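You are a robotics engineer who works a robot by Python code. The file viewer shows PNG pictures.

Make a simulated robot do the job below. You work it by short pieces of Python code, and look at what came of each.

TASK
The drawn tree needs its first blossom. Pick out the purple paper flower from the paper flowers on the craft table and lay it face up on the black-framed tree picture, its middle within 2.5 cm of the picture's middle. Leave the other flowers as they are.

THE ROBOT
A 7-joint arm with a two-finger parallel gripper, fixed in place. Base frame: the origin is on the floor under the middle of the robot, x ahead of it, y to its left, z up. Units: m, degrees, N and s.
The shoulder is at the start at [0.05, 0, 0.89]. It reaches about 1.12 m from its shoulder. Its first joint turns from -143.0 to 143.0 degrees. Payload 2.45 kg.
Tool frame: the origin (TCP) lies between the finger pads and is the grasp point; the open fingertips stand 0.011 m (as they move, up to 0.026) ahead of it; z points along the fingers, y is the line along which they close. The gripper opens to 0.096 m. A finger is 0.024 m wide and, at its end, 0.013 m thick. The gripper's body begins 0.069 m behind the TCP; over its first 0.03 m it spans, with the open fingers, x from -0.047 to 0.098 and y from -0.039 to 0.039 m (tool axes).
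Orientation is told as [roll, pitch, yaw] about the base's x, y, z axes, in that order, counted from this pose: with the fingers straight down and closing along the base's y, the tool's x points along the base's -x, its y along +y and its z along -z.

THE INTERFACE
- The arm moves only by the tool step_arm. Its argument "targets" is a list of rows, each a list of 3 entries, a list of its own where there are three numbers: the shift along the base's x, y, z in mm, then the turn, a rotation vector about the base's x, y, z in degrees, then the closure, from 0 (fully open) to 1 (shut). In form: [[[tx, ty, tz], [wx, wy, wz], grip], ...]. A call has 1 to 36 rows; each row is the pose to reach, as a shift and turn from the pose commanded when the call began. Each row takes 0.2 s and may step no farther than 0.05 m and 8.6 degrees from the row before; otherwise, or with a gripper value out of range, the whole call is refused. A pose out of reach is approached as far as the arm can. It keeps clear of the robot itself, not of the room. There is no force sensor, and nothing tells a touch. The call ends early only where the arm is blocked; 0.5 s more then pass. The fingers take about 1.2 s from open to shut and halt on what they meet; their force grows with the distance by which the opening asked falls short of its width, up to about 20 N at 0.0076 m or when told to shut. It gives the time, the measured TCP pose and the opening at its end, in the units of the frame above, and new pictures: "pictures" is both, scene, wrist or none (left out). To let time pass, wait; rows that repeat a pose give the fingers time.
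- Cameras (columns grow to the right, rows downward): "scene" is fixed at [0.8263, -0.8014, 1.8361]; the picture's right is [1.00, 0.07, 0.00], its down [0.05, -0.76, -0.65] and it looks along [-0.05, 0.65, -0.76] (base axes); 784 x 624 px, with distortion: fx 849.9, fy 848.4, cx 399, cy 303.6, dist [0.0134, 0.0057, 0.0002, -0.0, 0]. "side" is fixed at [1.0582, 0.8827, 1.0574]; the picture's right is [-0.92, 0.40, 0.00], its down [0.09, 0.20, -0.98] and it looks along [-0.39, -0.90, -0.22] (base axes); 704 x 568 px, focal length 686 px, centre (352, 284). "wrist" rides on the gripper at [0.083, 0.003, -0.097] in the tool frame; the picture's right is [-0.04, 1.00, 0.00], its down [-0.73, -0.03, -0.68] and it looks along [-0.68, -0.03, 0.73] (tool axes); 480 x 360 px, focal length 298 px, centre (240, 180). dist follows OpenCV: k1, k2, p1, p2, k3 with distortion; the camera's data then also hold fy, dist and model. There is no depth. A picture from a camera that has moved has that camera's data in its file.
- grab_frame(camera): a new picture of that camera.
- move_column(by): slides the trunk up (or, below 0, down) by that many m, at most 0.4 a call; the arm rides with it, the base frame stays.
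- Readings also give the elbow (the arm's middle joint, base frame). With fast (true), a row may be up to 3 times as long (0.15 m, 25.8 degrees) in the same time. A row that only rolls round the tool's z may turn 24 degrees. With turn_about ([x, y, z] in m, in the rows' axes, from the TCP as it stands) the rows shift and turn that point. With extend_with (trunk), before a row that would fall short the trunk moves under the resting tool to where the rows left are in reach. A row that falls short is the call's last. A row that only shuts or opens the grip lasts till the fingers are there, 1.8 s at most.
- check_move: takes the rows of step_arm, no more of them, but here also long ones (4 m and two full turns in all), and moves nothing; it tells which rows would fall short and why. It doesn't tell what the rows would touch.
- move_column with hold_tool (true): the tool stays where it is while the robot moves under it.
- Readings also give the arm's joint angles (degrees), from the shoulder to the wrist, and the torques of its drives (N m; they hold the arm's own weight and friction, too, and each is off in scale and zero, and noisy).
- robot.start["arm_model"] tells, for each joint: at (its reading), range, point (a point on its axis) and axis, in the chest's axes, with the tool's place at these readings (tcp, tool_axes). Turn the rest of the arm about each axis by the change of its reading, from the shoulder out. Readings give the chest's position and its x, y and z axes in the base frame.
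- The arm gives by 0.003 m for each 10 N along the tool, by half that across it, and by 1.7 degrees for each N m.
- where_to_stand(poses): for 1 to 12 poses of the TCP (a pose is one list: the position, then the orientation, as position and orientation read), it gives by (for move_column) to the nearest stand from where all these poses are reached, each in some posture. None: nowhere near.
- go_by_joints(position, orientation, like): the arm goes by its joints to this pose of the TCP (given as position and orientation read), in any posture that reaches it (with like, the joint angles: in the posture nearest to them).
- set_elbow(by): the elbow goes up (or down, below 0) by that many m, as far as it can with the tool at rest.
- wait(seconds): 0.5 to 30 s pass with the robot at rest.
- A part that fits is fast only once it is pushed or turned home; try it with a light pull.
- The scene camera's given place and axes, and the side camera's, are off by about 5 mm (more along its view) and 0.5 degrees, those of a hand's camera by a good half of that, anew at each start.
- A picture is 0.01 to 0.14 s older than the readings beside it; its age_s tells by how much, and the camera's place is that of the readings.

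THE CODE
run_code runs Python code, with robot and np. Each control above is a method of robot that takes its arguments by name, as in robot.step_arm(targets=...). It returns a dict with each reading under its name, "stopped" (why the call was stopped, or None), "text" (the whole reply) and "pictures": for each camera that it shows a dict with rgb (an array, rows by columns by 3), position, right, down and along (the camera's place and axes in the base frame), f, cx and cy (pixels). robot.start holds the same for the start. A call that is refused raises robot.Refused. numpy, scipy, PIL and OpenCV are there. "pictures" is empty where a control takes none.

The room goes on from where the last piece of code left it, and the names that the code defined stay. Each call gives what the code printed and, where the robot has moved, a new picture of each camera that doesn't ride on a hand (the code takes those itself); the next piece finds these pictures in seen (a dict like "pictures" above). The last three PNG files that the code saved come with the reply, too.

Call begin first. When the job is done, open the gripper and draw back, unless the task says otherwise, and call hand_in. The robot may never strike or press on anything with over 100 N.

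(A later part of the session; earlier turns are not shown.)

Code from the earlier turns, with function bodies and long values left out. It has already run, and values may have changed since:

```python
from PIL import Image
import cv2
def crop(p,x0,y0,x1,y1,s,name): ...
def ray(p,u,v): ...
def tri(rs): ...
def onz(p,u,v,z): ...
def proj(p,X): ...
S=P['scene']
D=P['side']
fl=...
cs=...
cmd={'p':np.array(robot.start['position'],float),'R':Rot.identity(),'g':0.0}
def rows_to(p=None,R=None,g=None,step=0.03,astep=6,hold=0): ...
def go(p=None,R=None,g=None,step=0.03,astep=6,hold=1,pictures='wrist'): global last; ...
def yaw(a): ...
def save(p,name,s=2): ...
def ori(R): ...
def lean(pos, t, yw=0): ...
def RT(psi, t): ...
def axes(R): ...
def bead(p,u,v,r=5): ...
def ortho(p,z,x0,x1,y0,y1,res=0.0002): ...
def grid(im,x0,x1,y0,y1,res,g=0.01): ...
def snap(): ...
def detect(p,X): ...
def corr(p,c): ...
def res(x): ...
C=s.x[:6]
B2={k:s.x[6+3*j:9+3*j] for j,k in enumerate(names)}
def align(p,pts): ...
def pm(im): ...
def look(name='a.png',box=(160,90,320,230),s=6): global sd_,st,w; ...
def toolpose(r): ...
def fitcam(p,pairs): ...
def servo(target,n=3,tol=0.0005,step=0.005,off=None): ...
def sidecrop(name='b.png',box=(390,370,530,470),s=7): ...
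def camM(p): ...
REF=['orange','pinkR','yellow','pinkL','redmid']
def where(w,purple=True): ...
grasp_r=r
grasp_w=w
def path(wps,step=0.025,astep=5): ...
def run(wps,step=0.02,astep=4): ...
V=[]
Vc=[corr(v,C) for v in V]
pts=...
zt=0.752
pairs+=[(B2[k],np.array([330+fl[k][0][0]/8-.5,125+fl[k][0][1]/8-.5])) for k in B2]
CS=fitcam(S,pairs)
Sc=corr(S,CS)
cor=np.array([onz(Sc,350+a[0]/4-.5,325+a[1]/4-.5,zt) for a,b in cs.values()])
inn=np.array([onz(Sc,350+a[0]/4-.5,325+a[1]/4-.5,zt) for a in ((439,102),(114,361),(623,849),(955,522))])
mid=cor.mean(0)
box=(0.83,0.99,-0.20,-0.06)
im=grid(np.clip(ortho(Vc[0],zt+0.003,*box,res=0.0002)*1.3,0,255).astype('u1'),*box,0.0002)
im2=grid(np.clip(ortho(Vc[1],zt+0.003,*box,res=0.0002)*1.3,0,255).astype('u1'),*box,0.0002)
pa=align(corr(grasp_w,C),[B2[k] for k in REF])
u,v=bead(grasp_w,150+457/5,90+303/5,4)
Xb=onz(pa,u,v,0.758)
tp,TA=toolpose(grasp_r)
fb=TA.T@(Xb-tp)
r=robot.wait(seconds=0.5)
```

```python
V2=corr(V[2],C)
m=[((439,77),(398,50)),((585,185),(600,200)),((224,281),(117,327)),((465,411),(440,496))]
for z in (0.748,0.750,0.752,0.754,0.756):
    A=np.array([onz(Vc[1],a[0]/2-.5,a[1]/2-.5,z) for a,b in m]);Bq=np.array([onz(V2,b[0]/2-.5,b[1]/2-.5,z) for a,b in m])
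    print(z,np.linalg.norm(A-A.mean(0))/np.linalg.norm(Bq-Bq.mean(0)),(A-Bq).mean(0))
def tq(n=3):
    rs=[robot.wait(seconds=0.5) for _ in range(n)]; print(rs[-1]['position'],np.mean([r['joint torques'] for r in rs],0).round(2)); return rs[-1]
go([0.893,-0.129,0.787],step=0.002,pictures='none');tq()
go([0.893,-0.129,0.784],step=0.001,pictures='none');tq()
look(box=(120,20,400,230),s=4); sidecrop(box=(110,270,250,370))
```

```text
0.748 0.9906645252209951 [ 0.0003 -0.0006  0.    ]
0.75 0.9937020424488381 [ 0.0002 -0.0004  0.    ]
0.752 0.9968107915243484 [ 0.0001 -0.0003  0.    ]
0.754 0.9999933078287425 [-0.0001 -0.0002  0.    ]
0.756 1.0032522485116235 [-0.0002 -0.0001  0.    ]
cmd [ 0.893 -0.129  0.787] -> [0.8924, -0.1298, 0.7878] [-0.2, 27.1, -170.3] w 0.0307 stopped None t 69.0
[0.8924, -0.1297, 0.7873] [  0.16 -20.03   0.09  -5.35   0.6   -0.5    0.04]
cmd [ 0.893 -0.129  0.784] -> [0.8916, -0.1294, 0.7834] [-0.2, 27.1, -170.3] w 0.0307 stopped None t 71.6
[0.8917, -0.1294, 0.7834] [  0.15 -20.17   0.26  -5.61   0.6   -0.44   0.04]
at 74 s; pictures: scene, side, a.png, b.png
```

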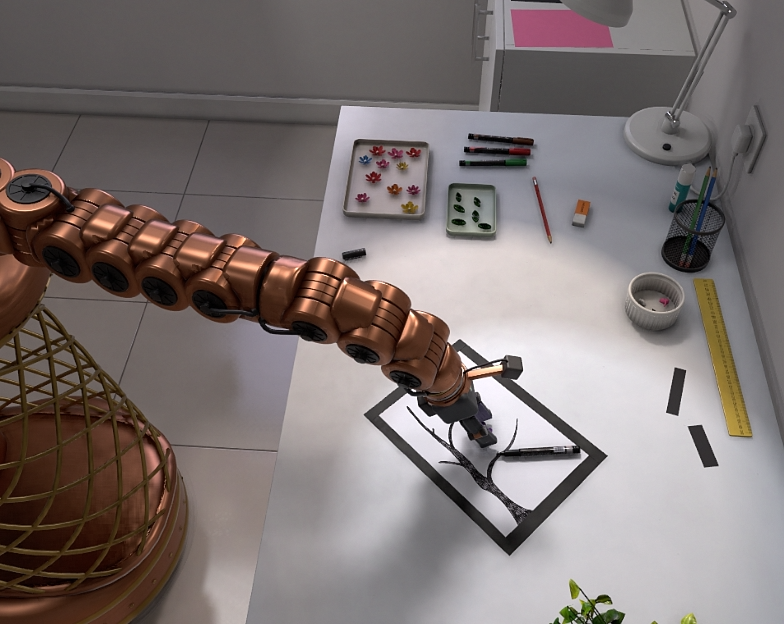

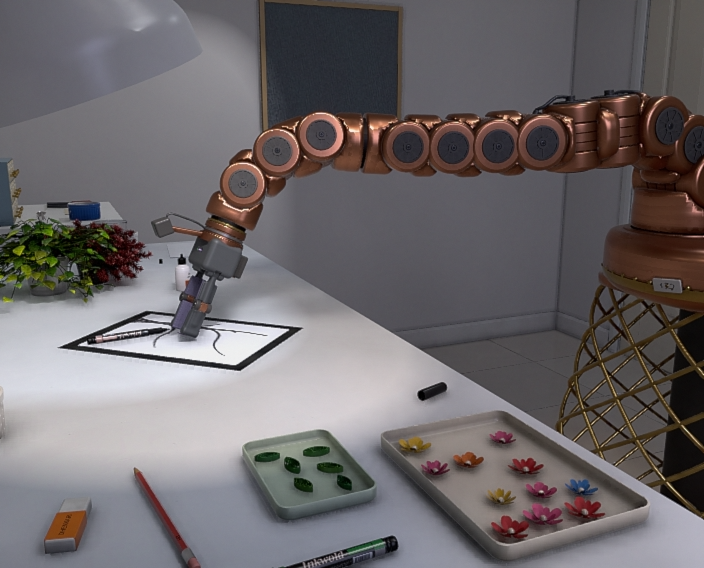

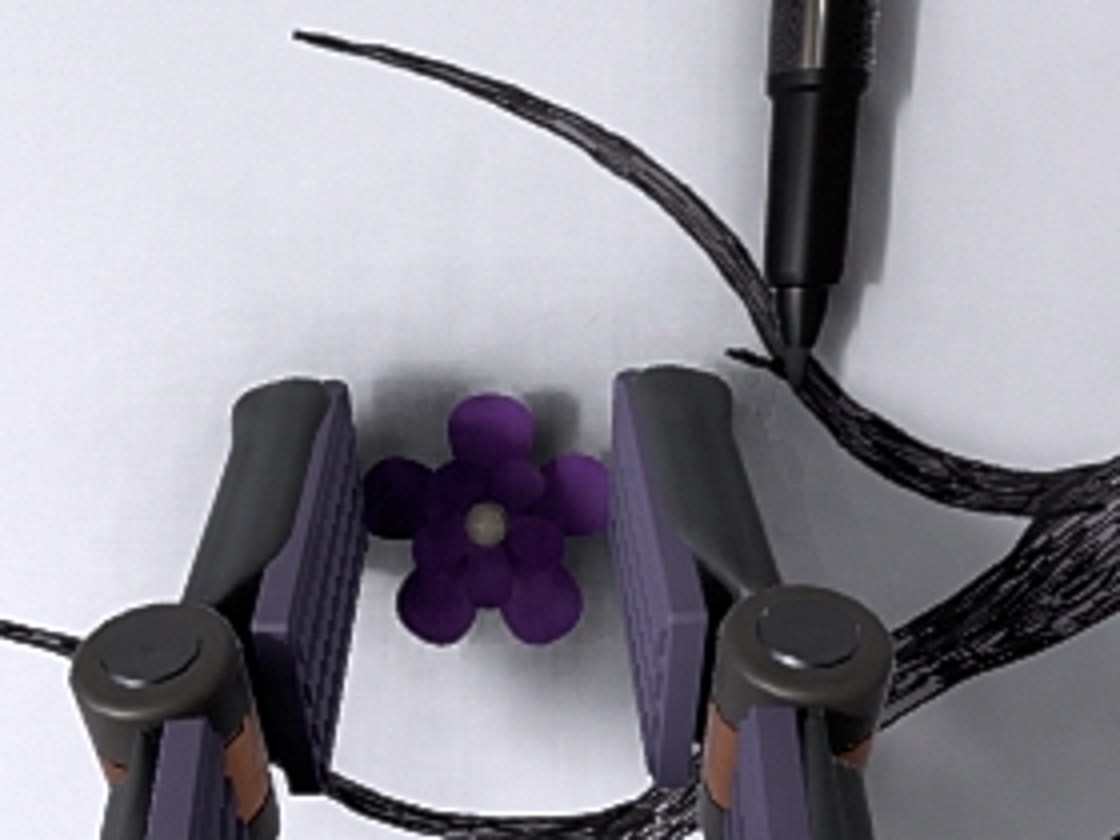

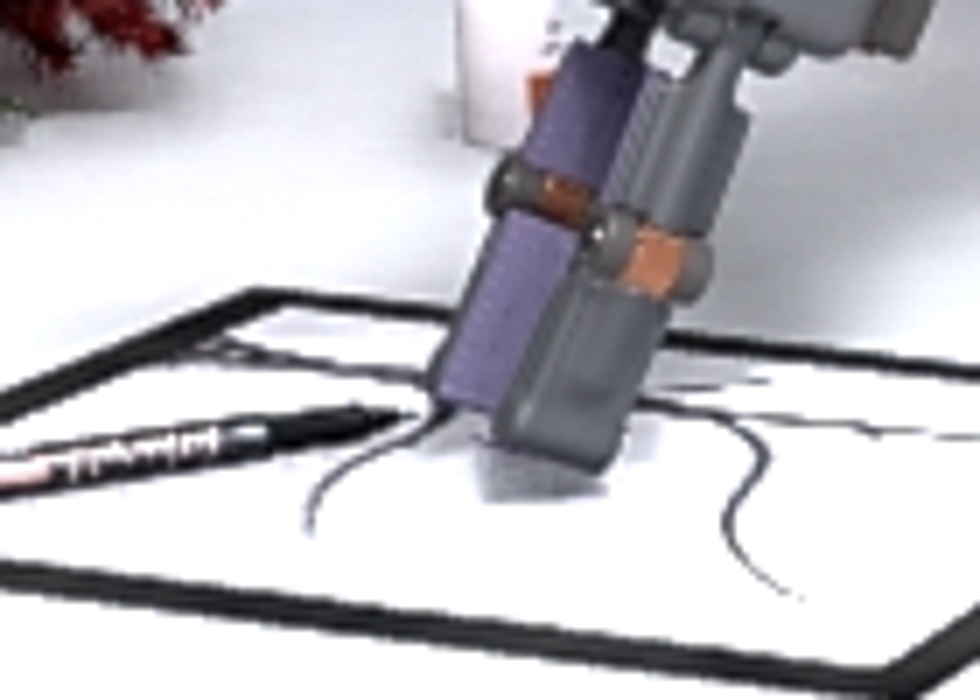

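```python
for z in (0.7828,0.7816,0.7805,0.7795):
    go([0.893,-0.129,z],step=0.001,pictures='none')
    rs=[robot.wait(seconds=0.5) for _ in range(2)]; T=np.mean([r['joint torques'] for r in rs],0); print(rs[-1]['position'],T.round(2))
    if T[3]>-4.9 or T[1]>-19.2: print('touch'); break
look(box=(120,20,400,230),s=4); sidecrop(box=(110,270,250,370))
```

```text
cmd [ 0.893  -0.129   0.7828] -> [0.8936, -0.1293, 0.7816] [-0.2, 27.1, -170.3] w 0.0307 stopped None t 74.4
[0.8936, -0.1292, 0.7816] [  0.2  -20.08   0.13  -5.19   0.64  -0.42   0.04]
cmd [ 0.893  -0.129   0.7816] -> [0.8927, -0.129, 0.7823] [-0.2, 27.1, -170.3] w 0.0307 stopped None t 76.0
[0.8928, -0.129, 0.7823] [  0.28 -19.76   0.1   -5.19   0.6   -0.48   0.03]
cmd [ 0.893  -0.129   0.7805] -> [0.8926, -0.1293, 0.7806] [-0.1, 27.0, -170.3] w 0.0307 stopped None t 77.8
[0.8927, -0.1293, 0.781] [  0.01 -20.32   0.2   -5.48   0.62  -0.44   0.05]
cmd [ 0.893  -0.129   0.7795] -> [0.8927, -0.1292, 0.7803] [-0.1, 27.1, -170.3] w 0.0307 stopped None t 79.4
[0.8927, -0.1293, 0.7803] [  0.43 -17.06   0.3   -2.85   0.46   0.13   0.03]
touch
at 81 s; pictures: scene, side, a.png, b.png
```

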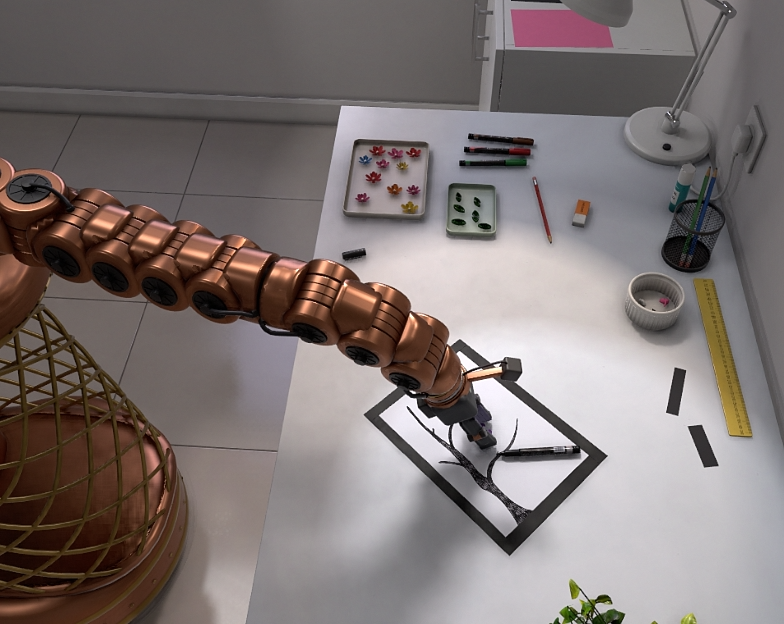

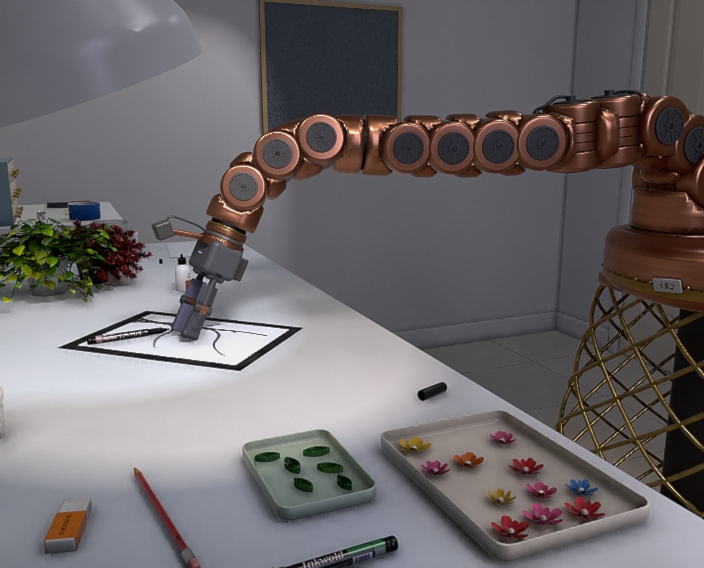

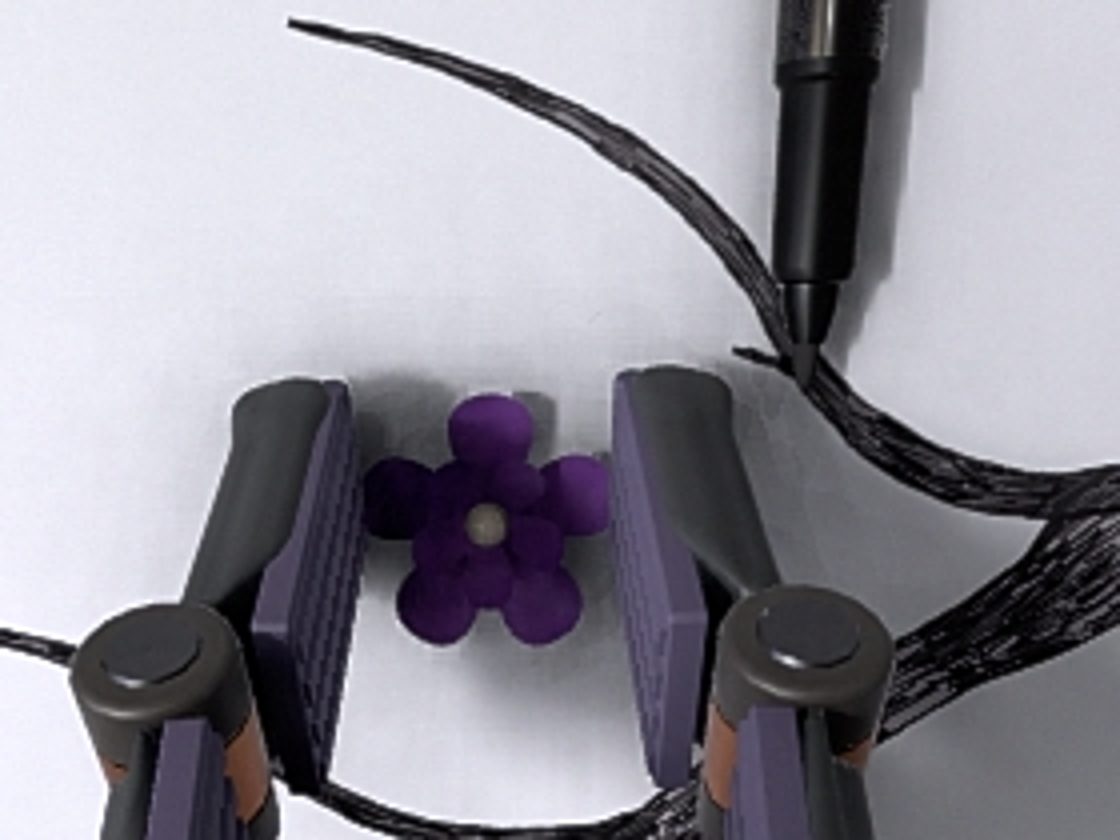

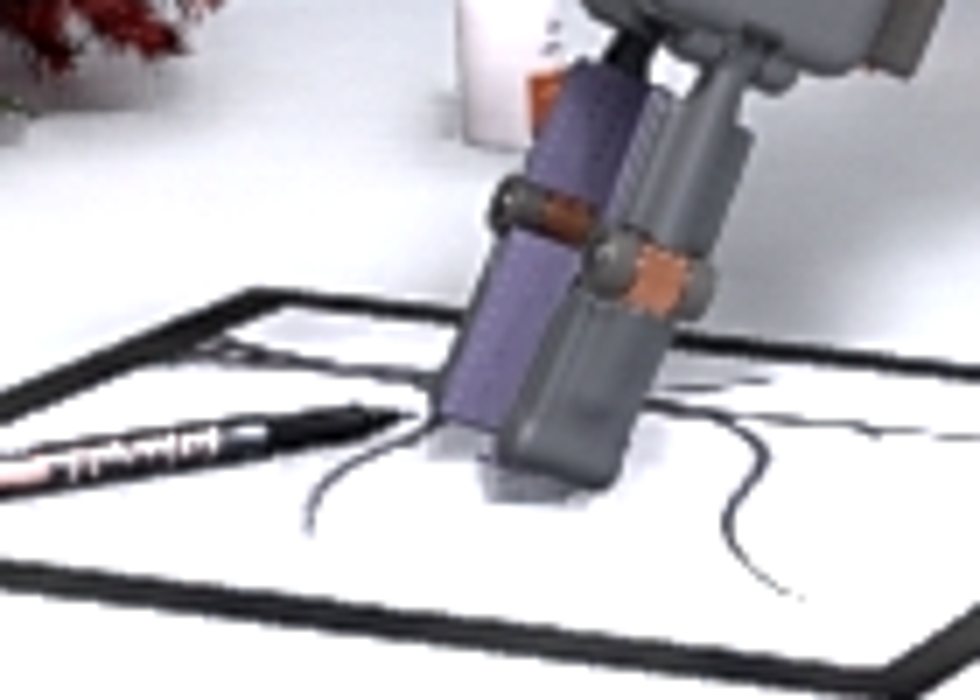

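```python
go([0.893,-0.129,0.7805],step=0.001,pictures='none')
go(g=1-0.034/0.0961,hold=3,pictures='none')
go(g=1-0.040/0.0961,hold=3,pictures='none')
look(name='c.png',box=(120,20,400,230),s=3)
go([0.892,-0.129,0.80],step=0.003,pictures='none')
go([0.885,-0.129,0.85],step=0.012,pictures='none')
look(box=(120,20,400,230),s=4); sidecrop(box=(110,270,250,370))
```

```text
cmd [ 0.893  -0.129   0.7805] -> [0.8926, -0.1293, 0.781] [-0.2, 27.0, -170.3] w 0.0307 stopped None t 81.7
cmd [ 0.893  -0.129   0.7805] -> [0.8927, -0.1294, 0.7809] [-0.3, 27.1, -170.3] w 0.0334 stopped None t 82.7
cmd [ 0.893  -0.129   0.7805] -> [0.8928, -0.1294, 0.7811] [-0.2, 27.1, -170.3] w 0.0394 stopped None t 83.9
cmd [ 0.892 -0.129  0.8  ] -> [0.8923, -0.1294, 0.7991] [-0.3, 27.1, -170.3] w 0.0394 stopped None t 86.4
cmd [ 0.885 -0.129  0.85 ] -> [0.8836, -0.1285, 0.851] [-0.3, 27.1, -170.3] w 0.0394 stopped None t 87.8
at 88 s; pictures: scene, side, c.png, a.png, b.png
```

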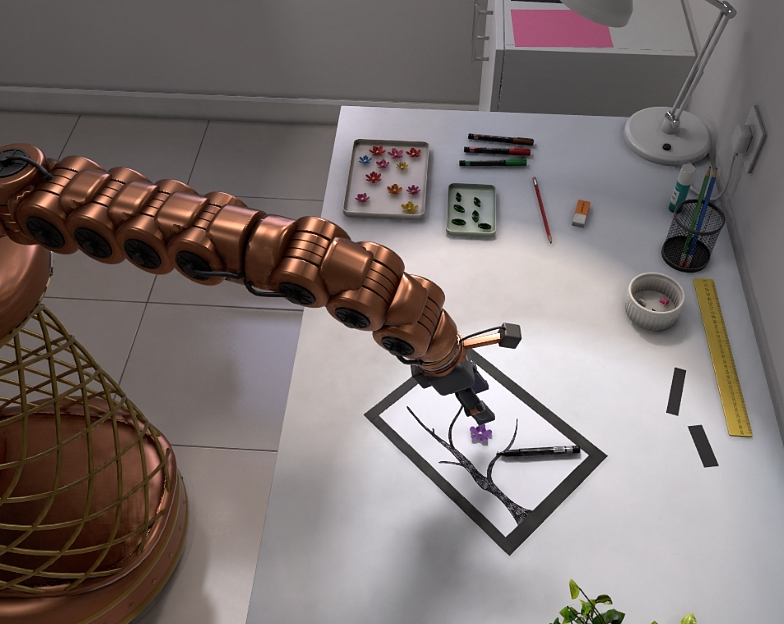

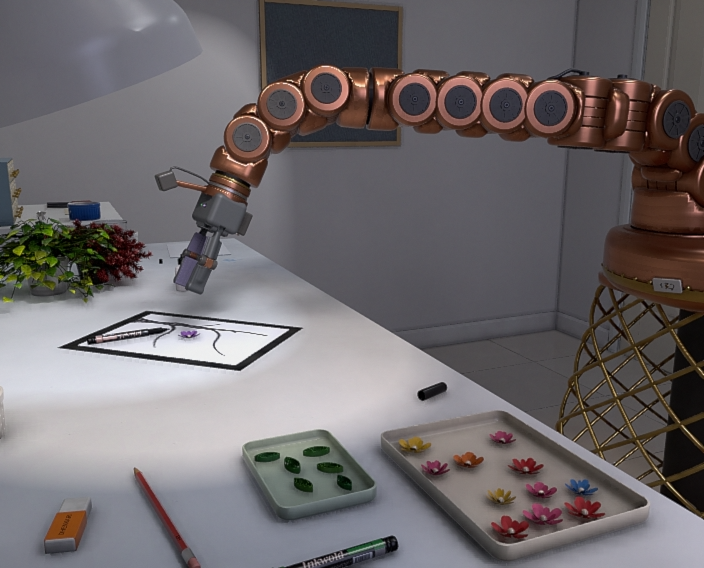

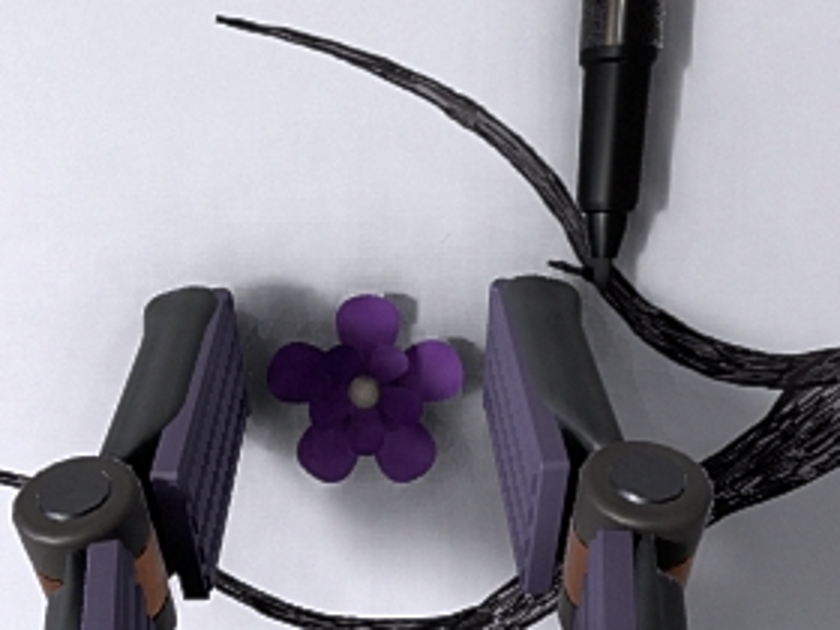

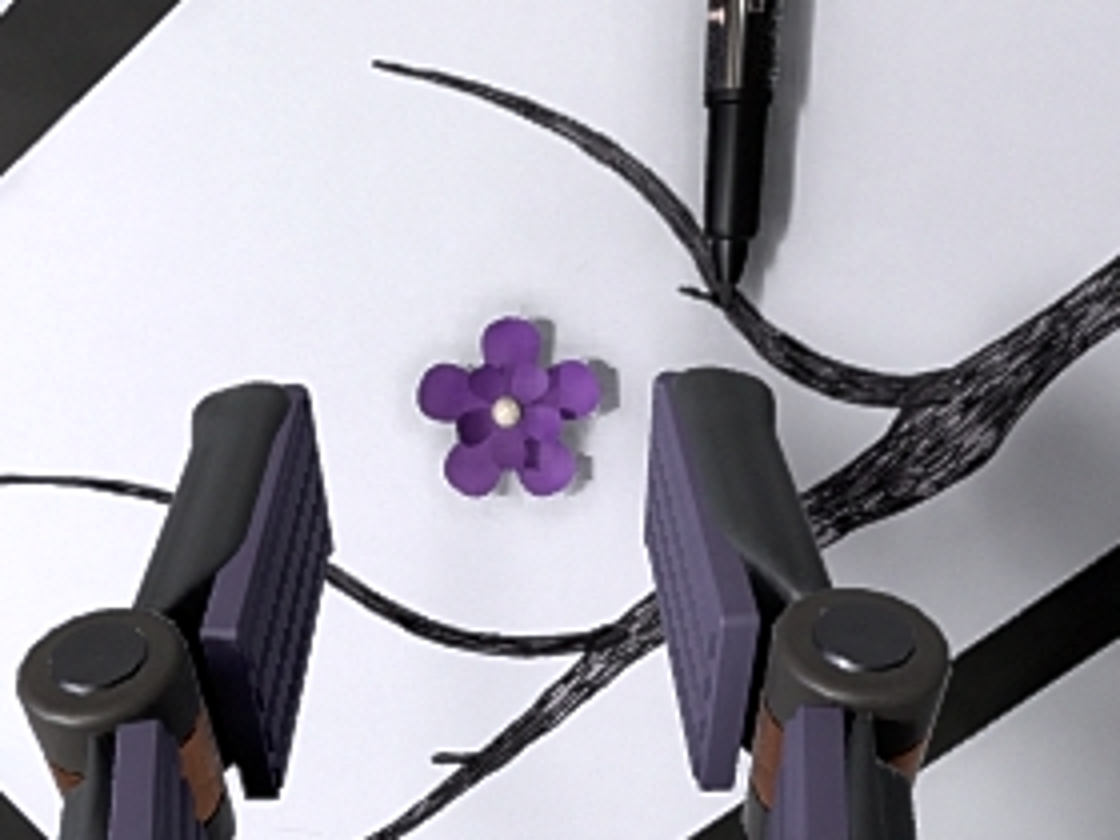

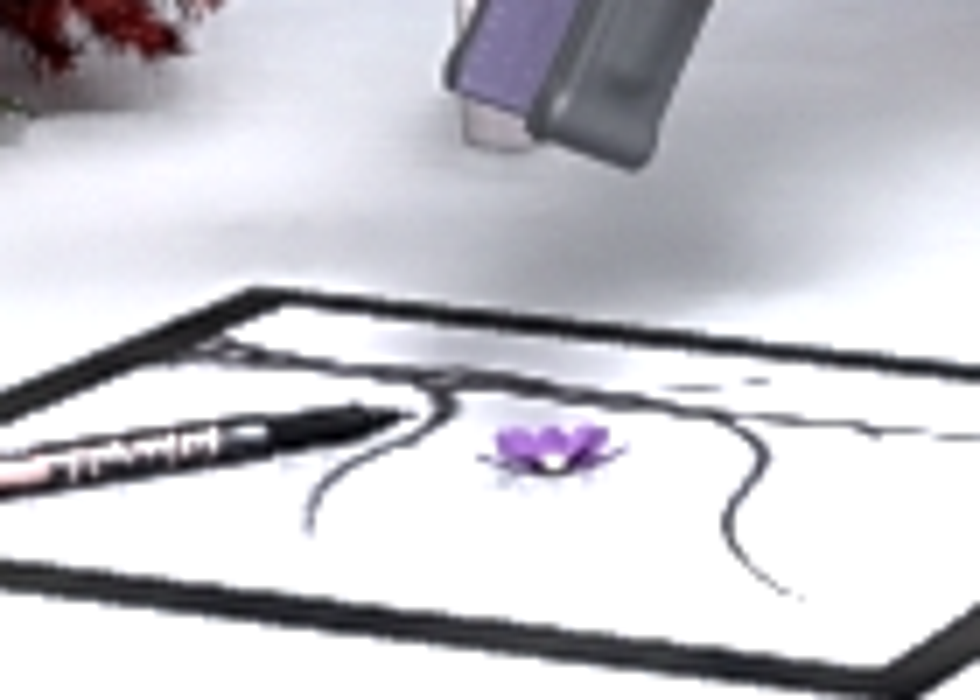

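```python
go(g=0,hold=4,pictures='none')
rows=path([([0.60,-0.04,0.98],RT(-140,15))]); print(robot.check_move(targets=rows)['text'])
run([([0.60,-0.04,0.98],RT(-140,15))],step=0.025)
robot.wait(seconds=2)
S2=robot.grab_frame(camera='scene')['pictures']['scene']; D2=robot.grab_frame(camera='side')['pictures']['side']
im=S2['rgb'].astype(float); sub=im[415:455,462:502]; m=(sub[...,2]-sub[...,1]>35); yy,xx=np.nonzero(m)
X=onz(Sc,462+xx.mean(),415+yy.mean(),0.758); print('flower',X,'middle',mid,'offset mm',np.linalg.norm((X-mid)[:2])*1000)
Image.fromarray(np.hstack([S['rgb'][325:565,350:620],S2['rgb'][325:565,350:620]])).resize((1620,720),Image.BICUBIC).save('a.png')
Image.fromarray(np.hstack([D['rgb'][395:568,370:660],D2['rgb'][395:568,370:660]])).resize((1740,519),Image.BICUBIC).save('b.png')
```

```text
cmd [ 0.885 -0.129  0.85 ] -> [0.8844, -0.129, 0.8498] [-0.3, 27.1, -170.3] w 0.0955 stopped None t 90.4
every row is in reach
[0.5989, -0.0395, 0.979] [0.1, 14.9, -139.8] 0.0955 None [3.6, 8.8, 6.7, 22.6, -0.5, 17.6, 129.4]
flower [ 0.8945 -0.1304  0.758 ] middle [ 0.8983 -0.1314  0.752 ] offset mm 3.8828988646621285
at 96 s; pictures: scene, side, a.png, b.png
```

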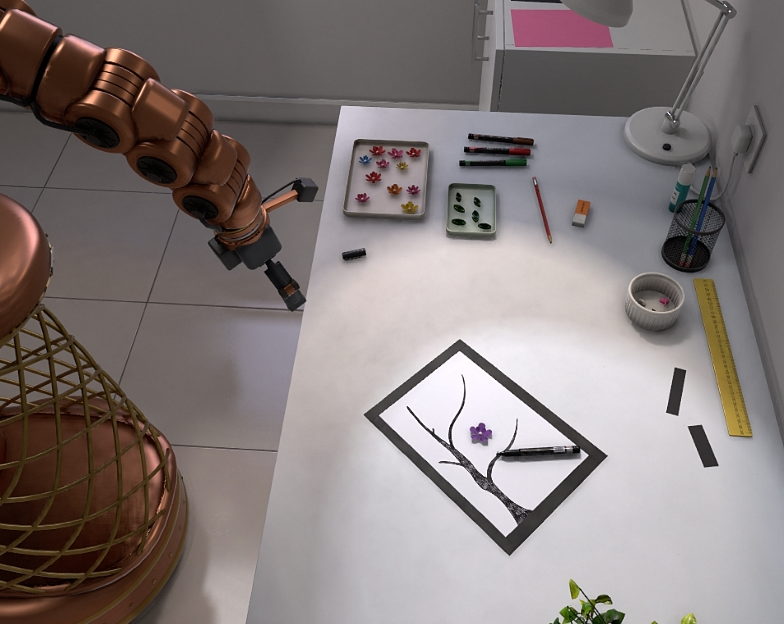

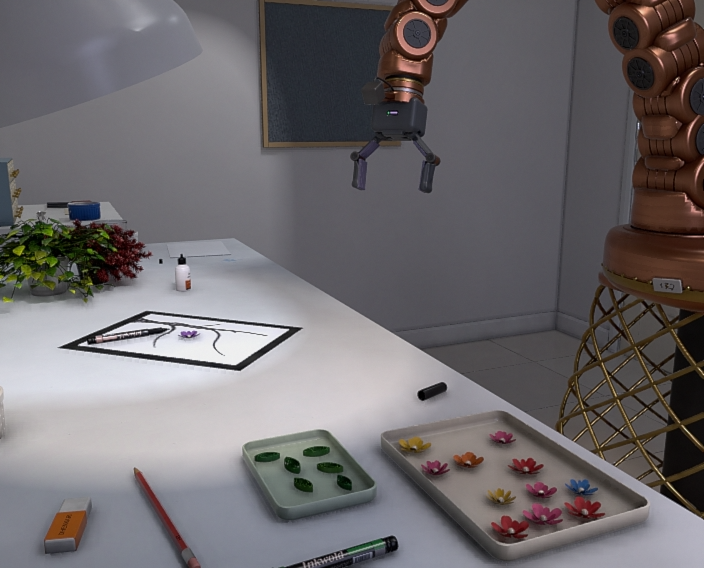

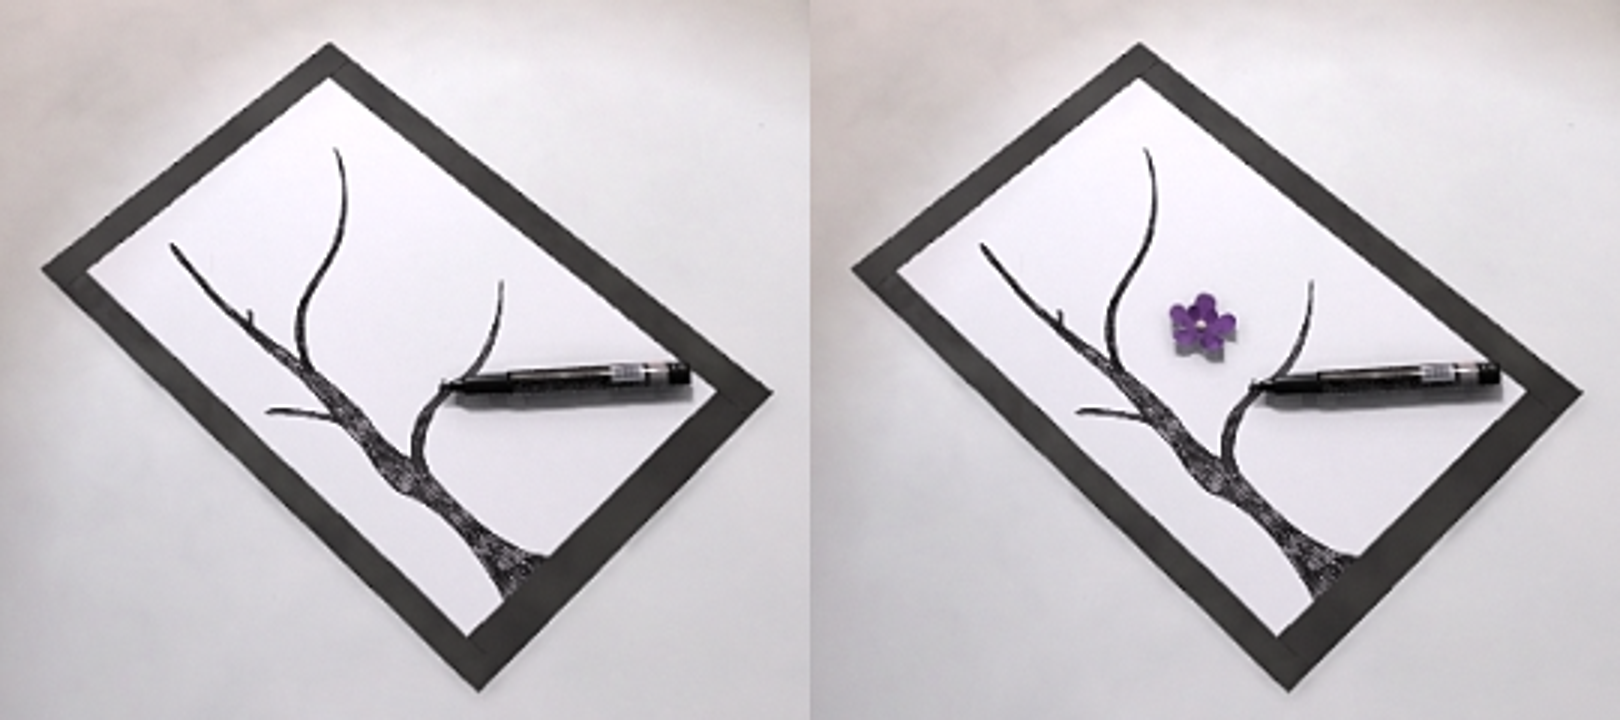

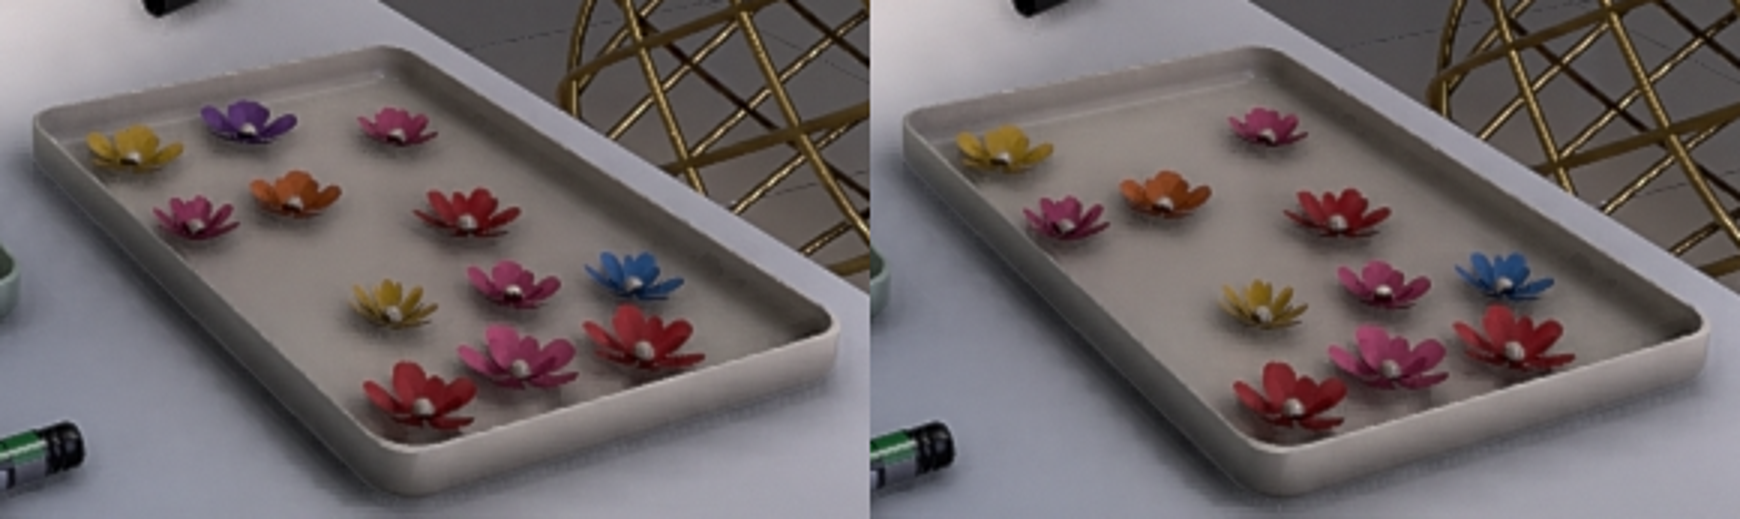

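Request:
hand_in()

```text
Handed in.
```

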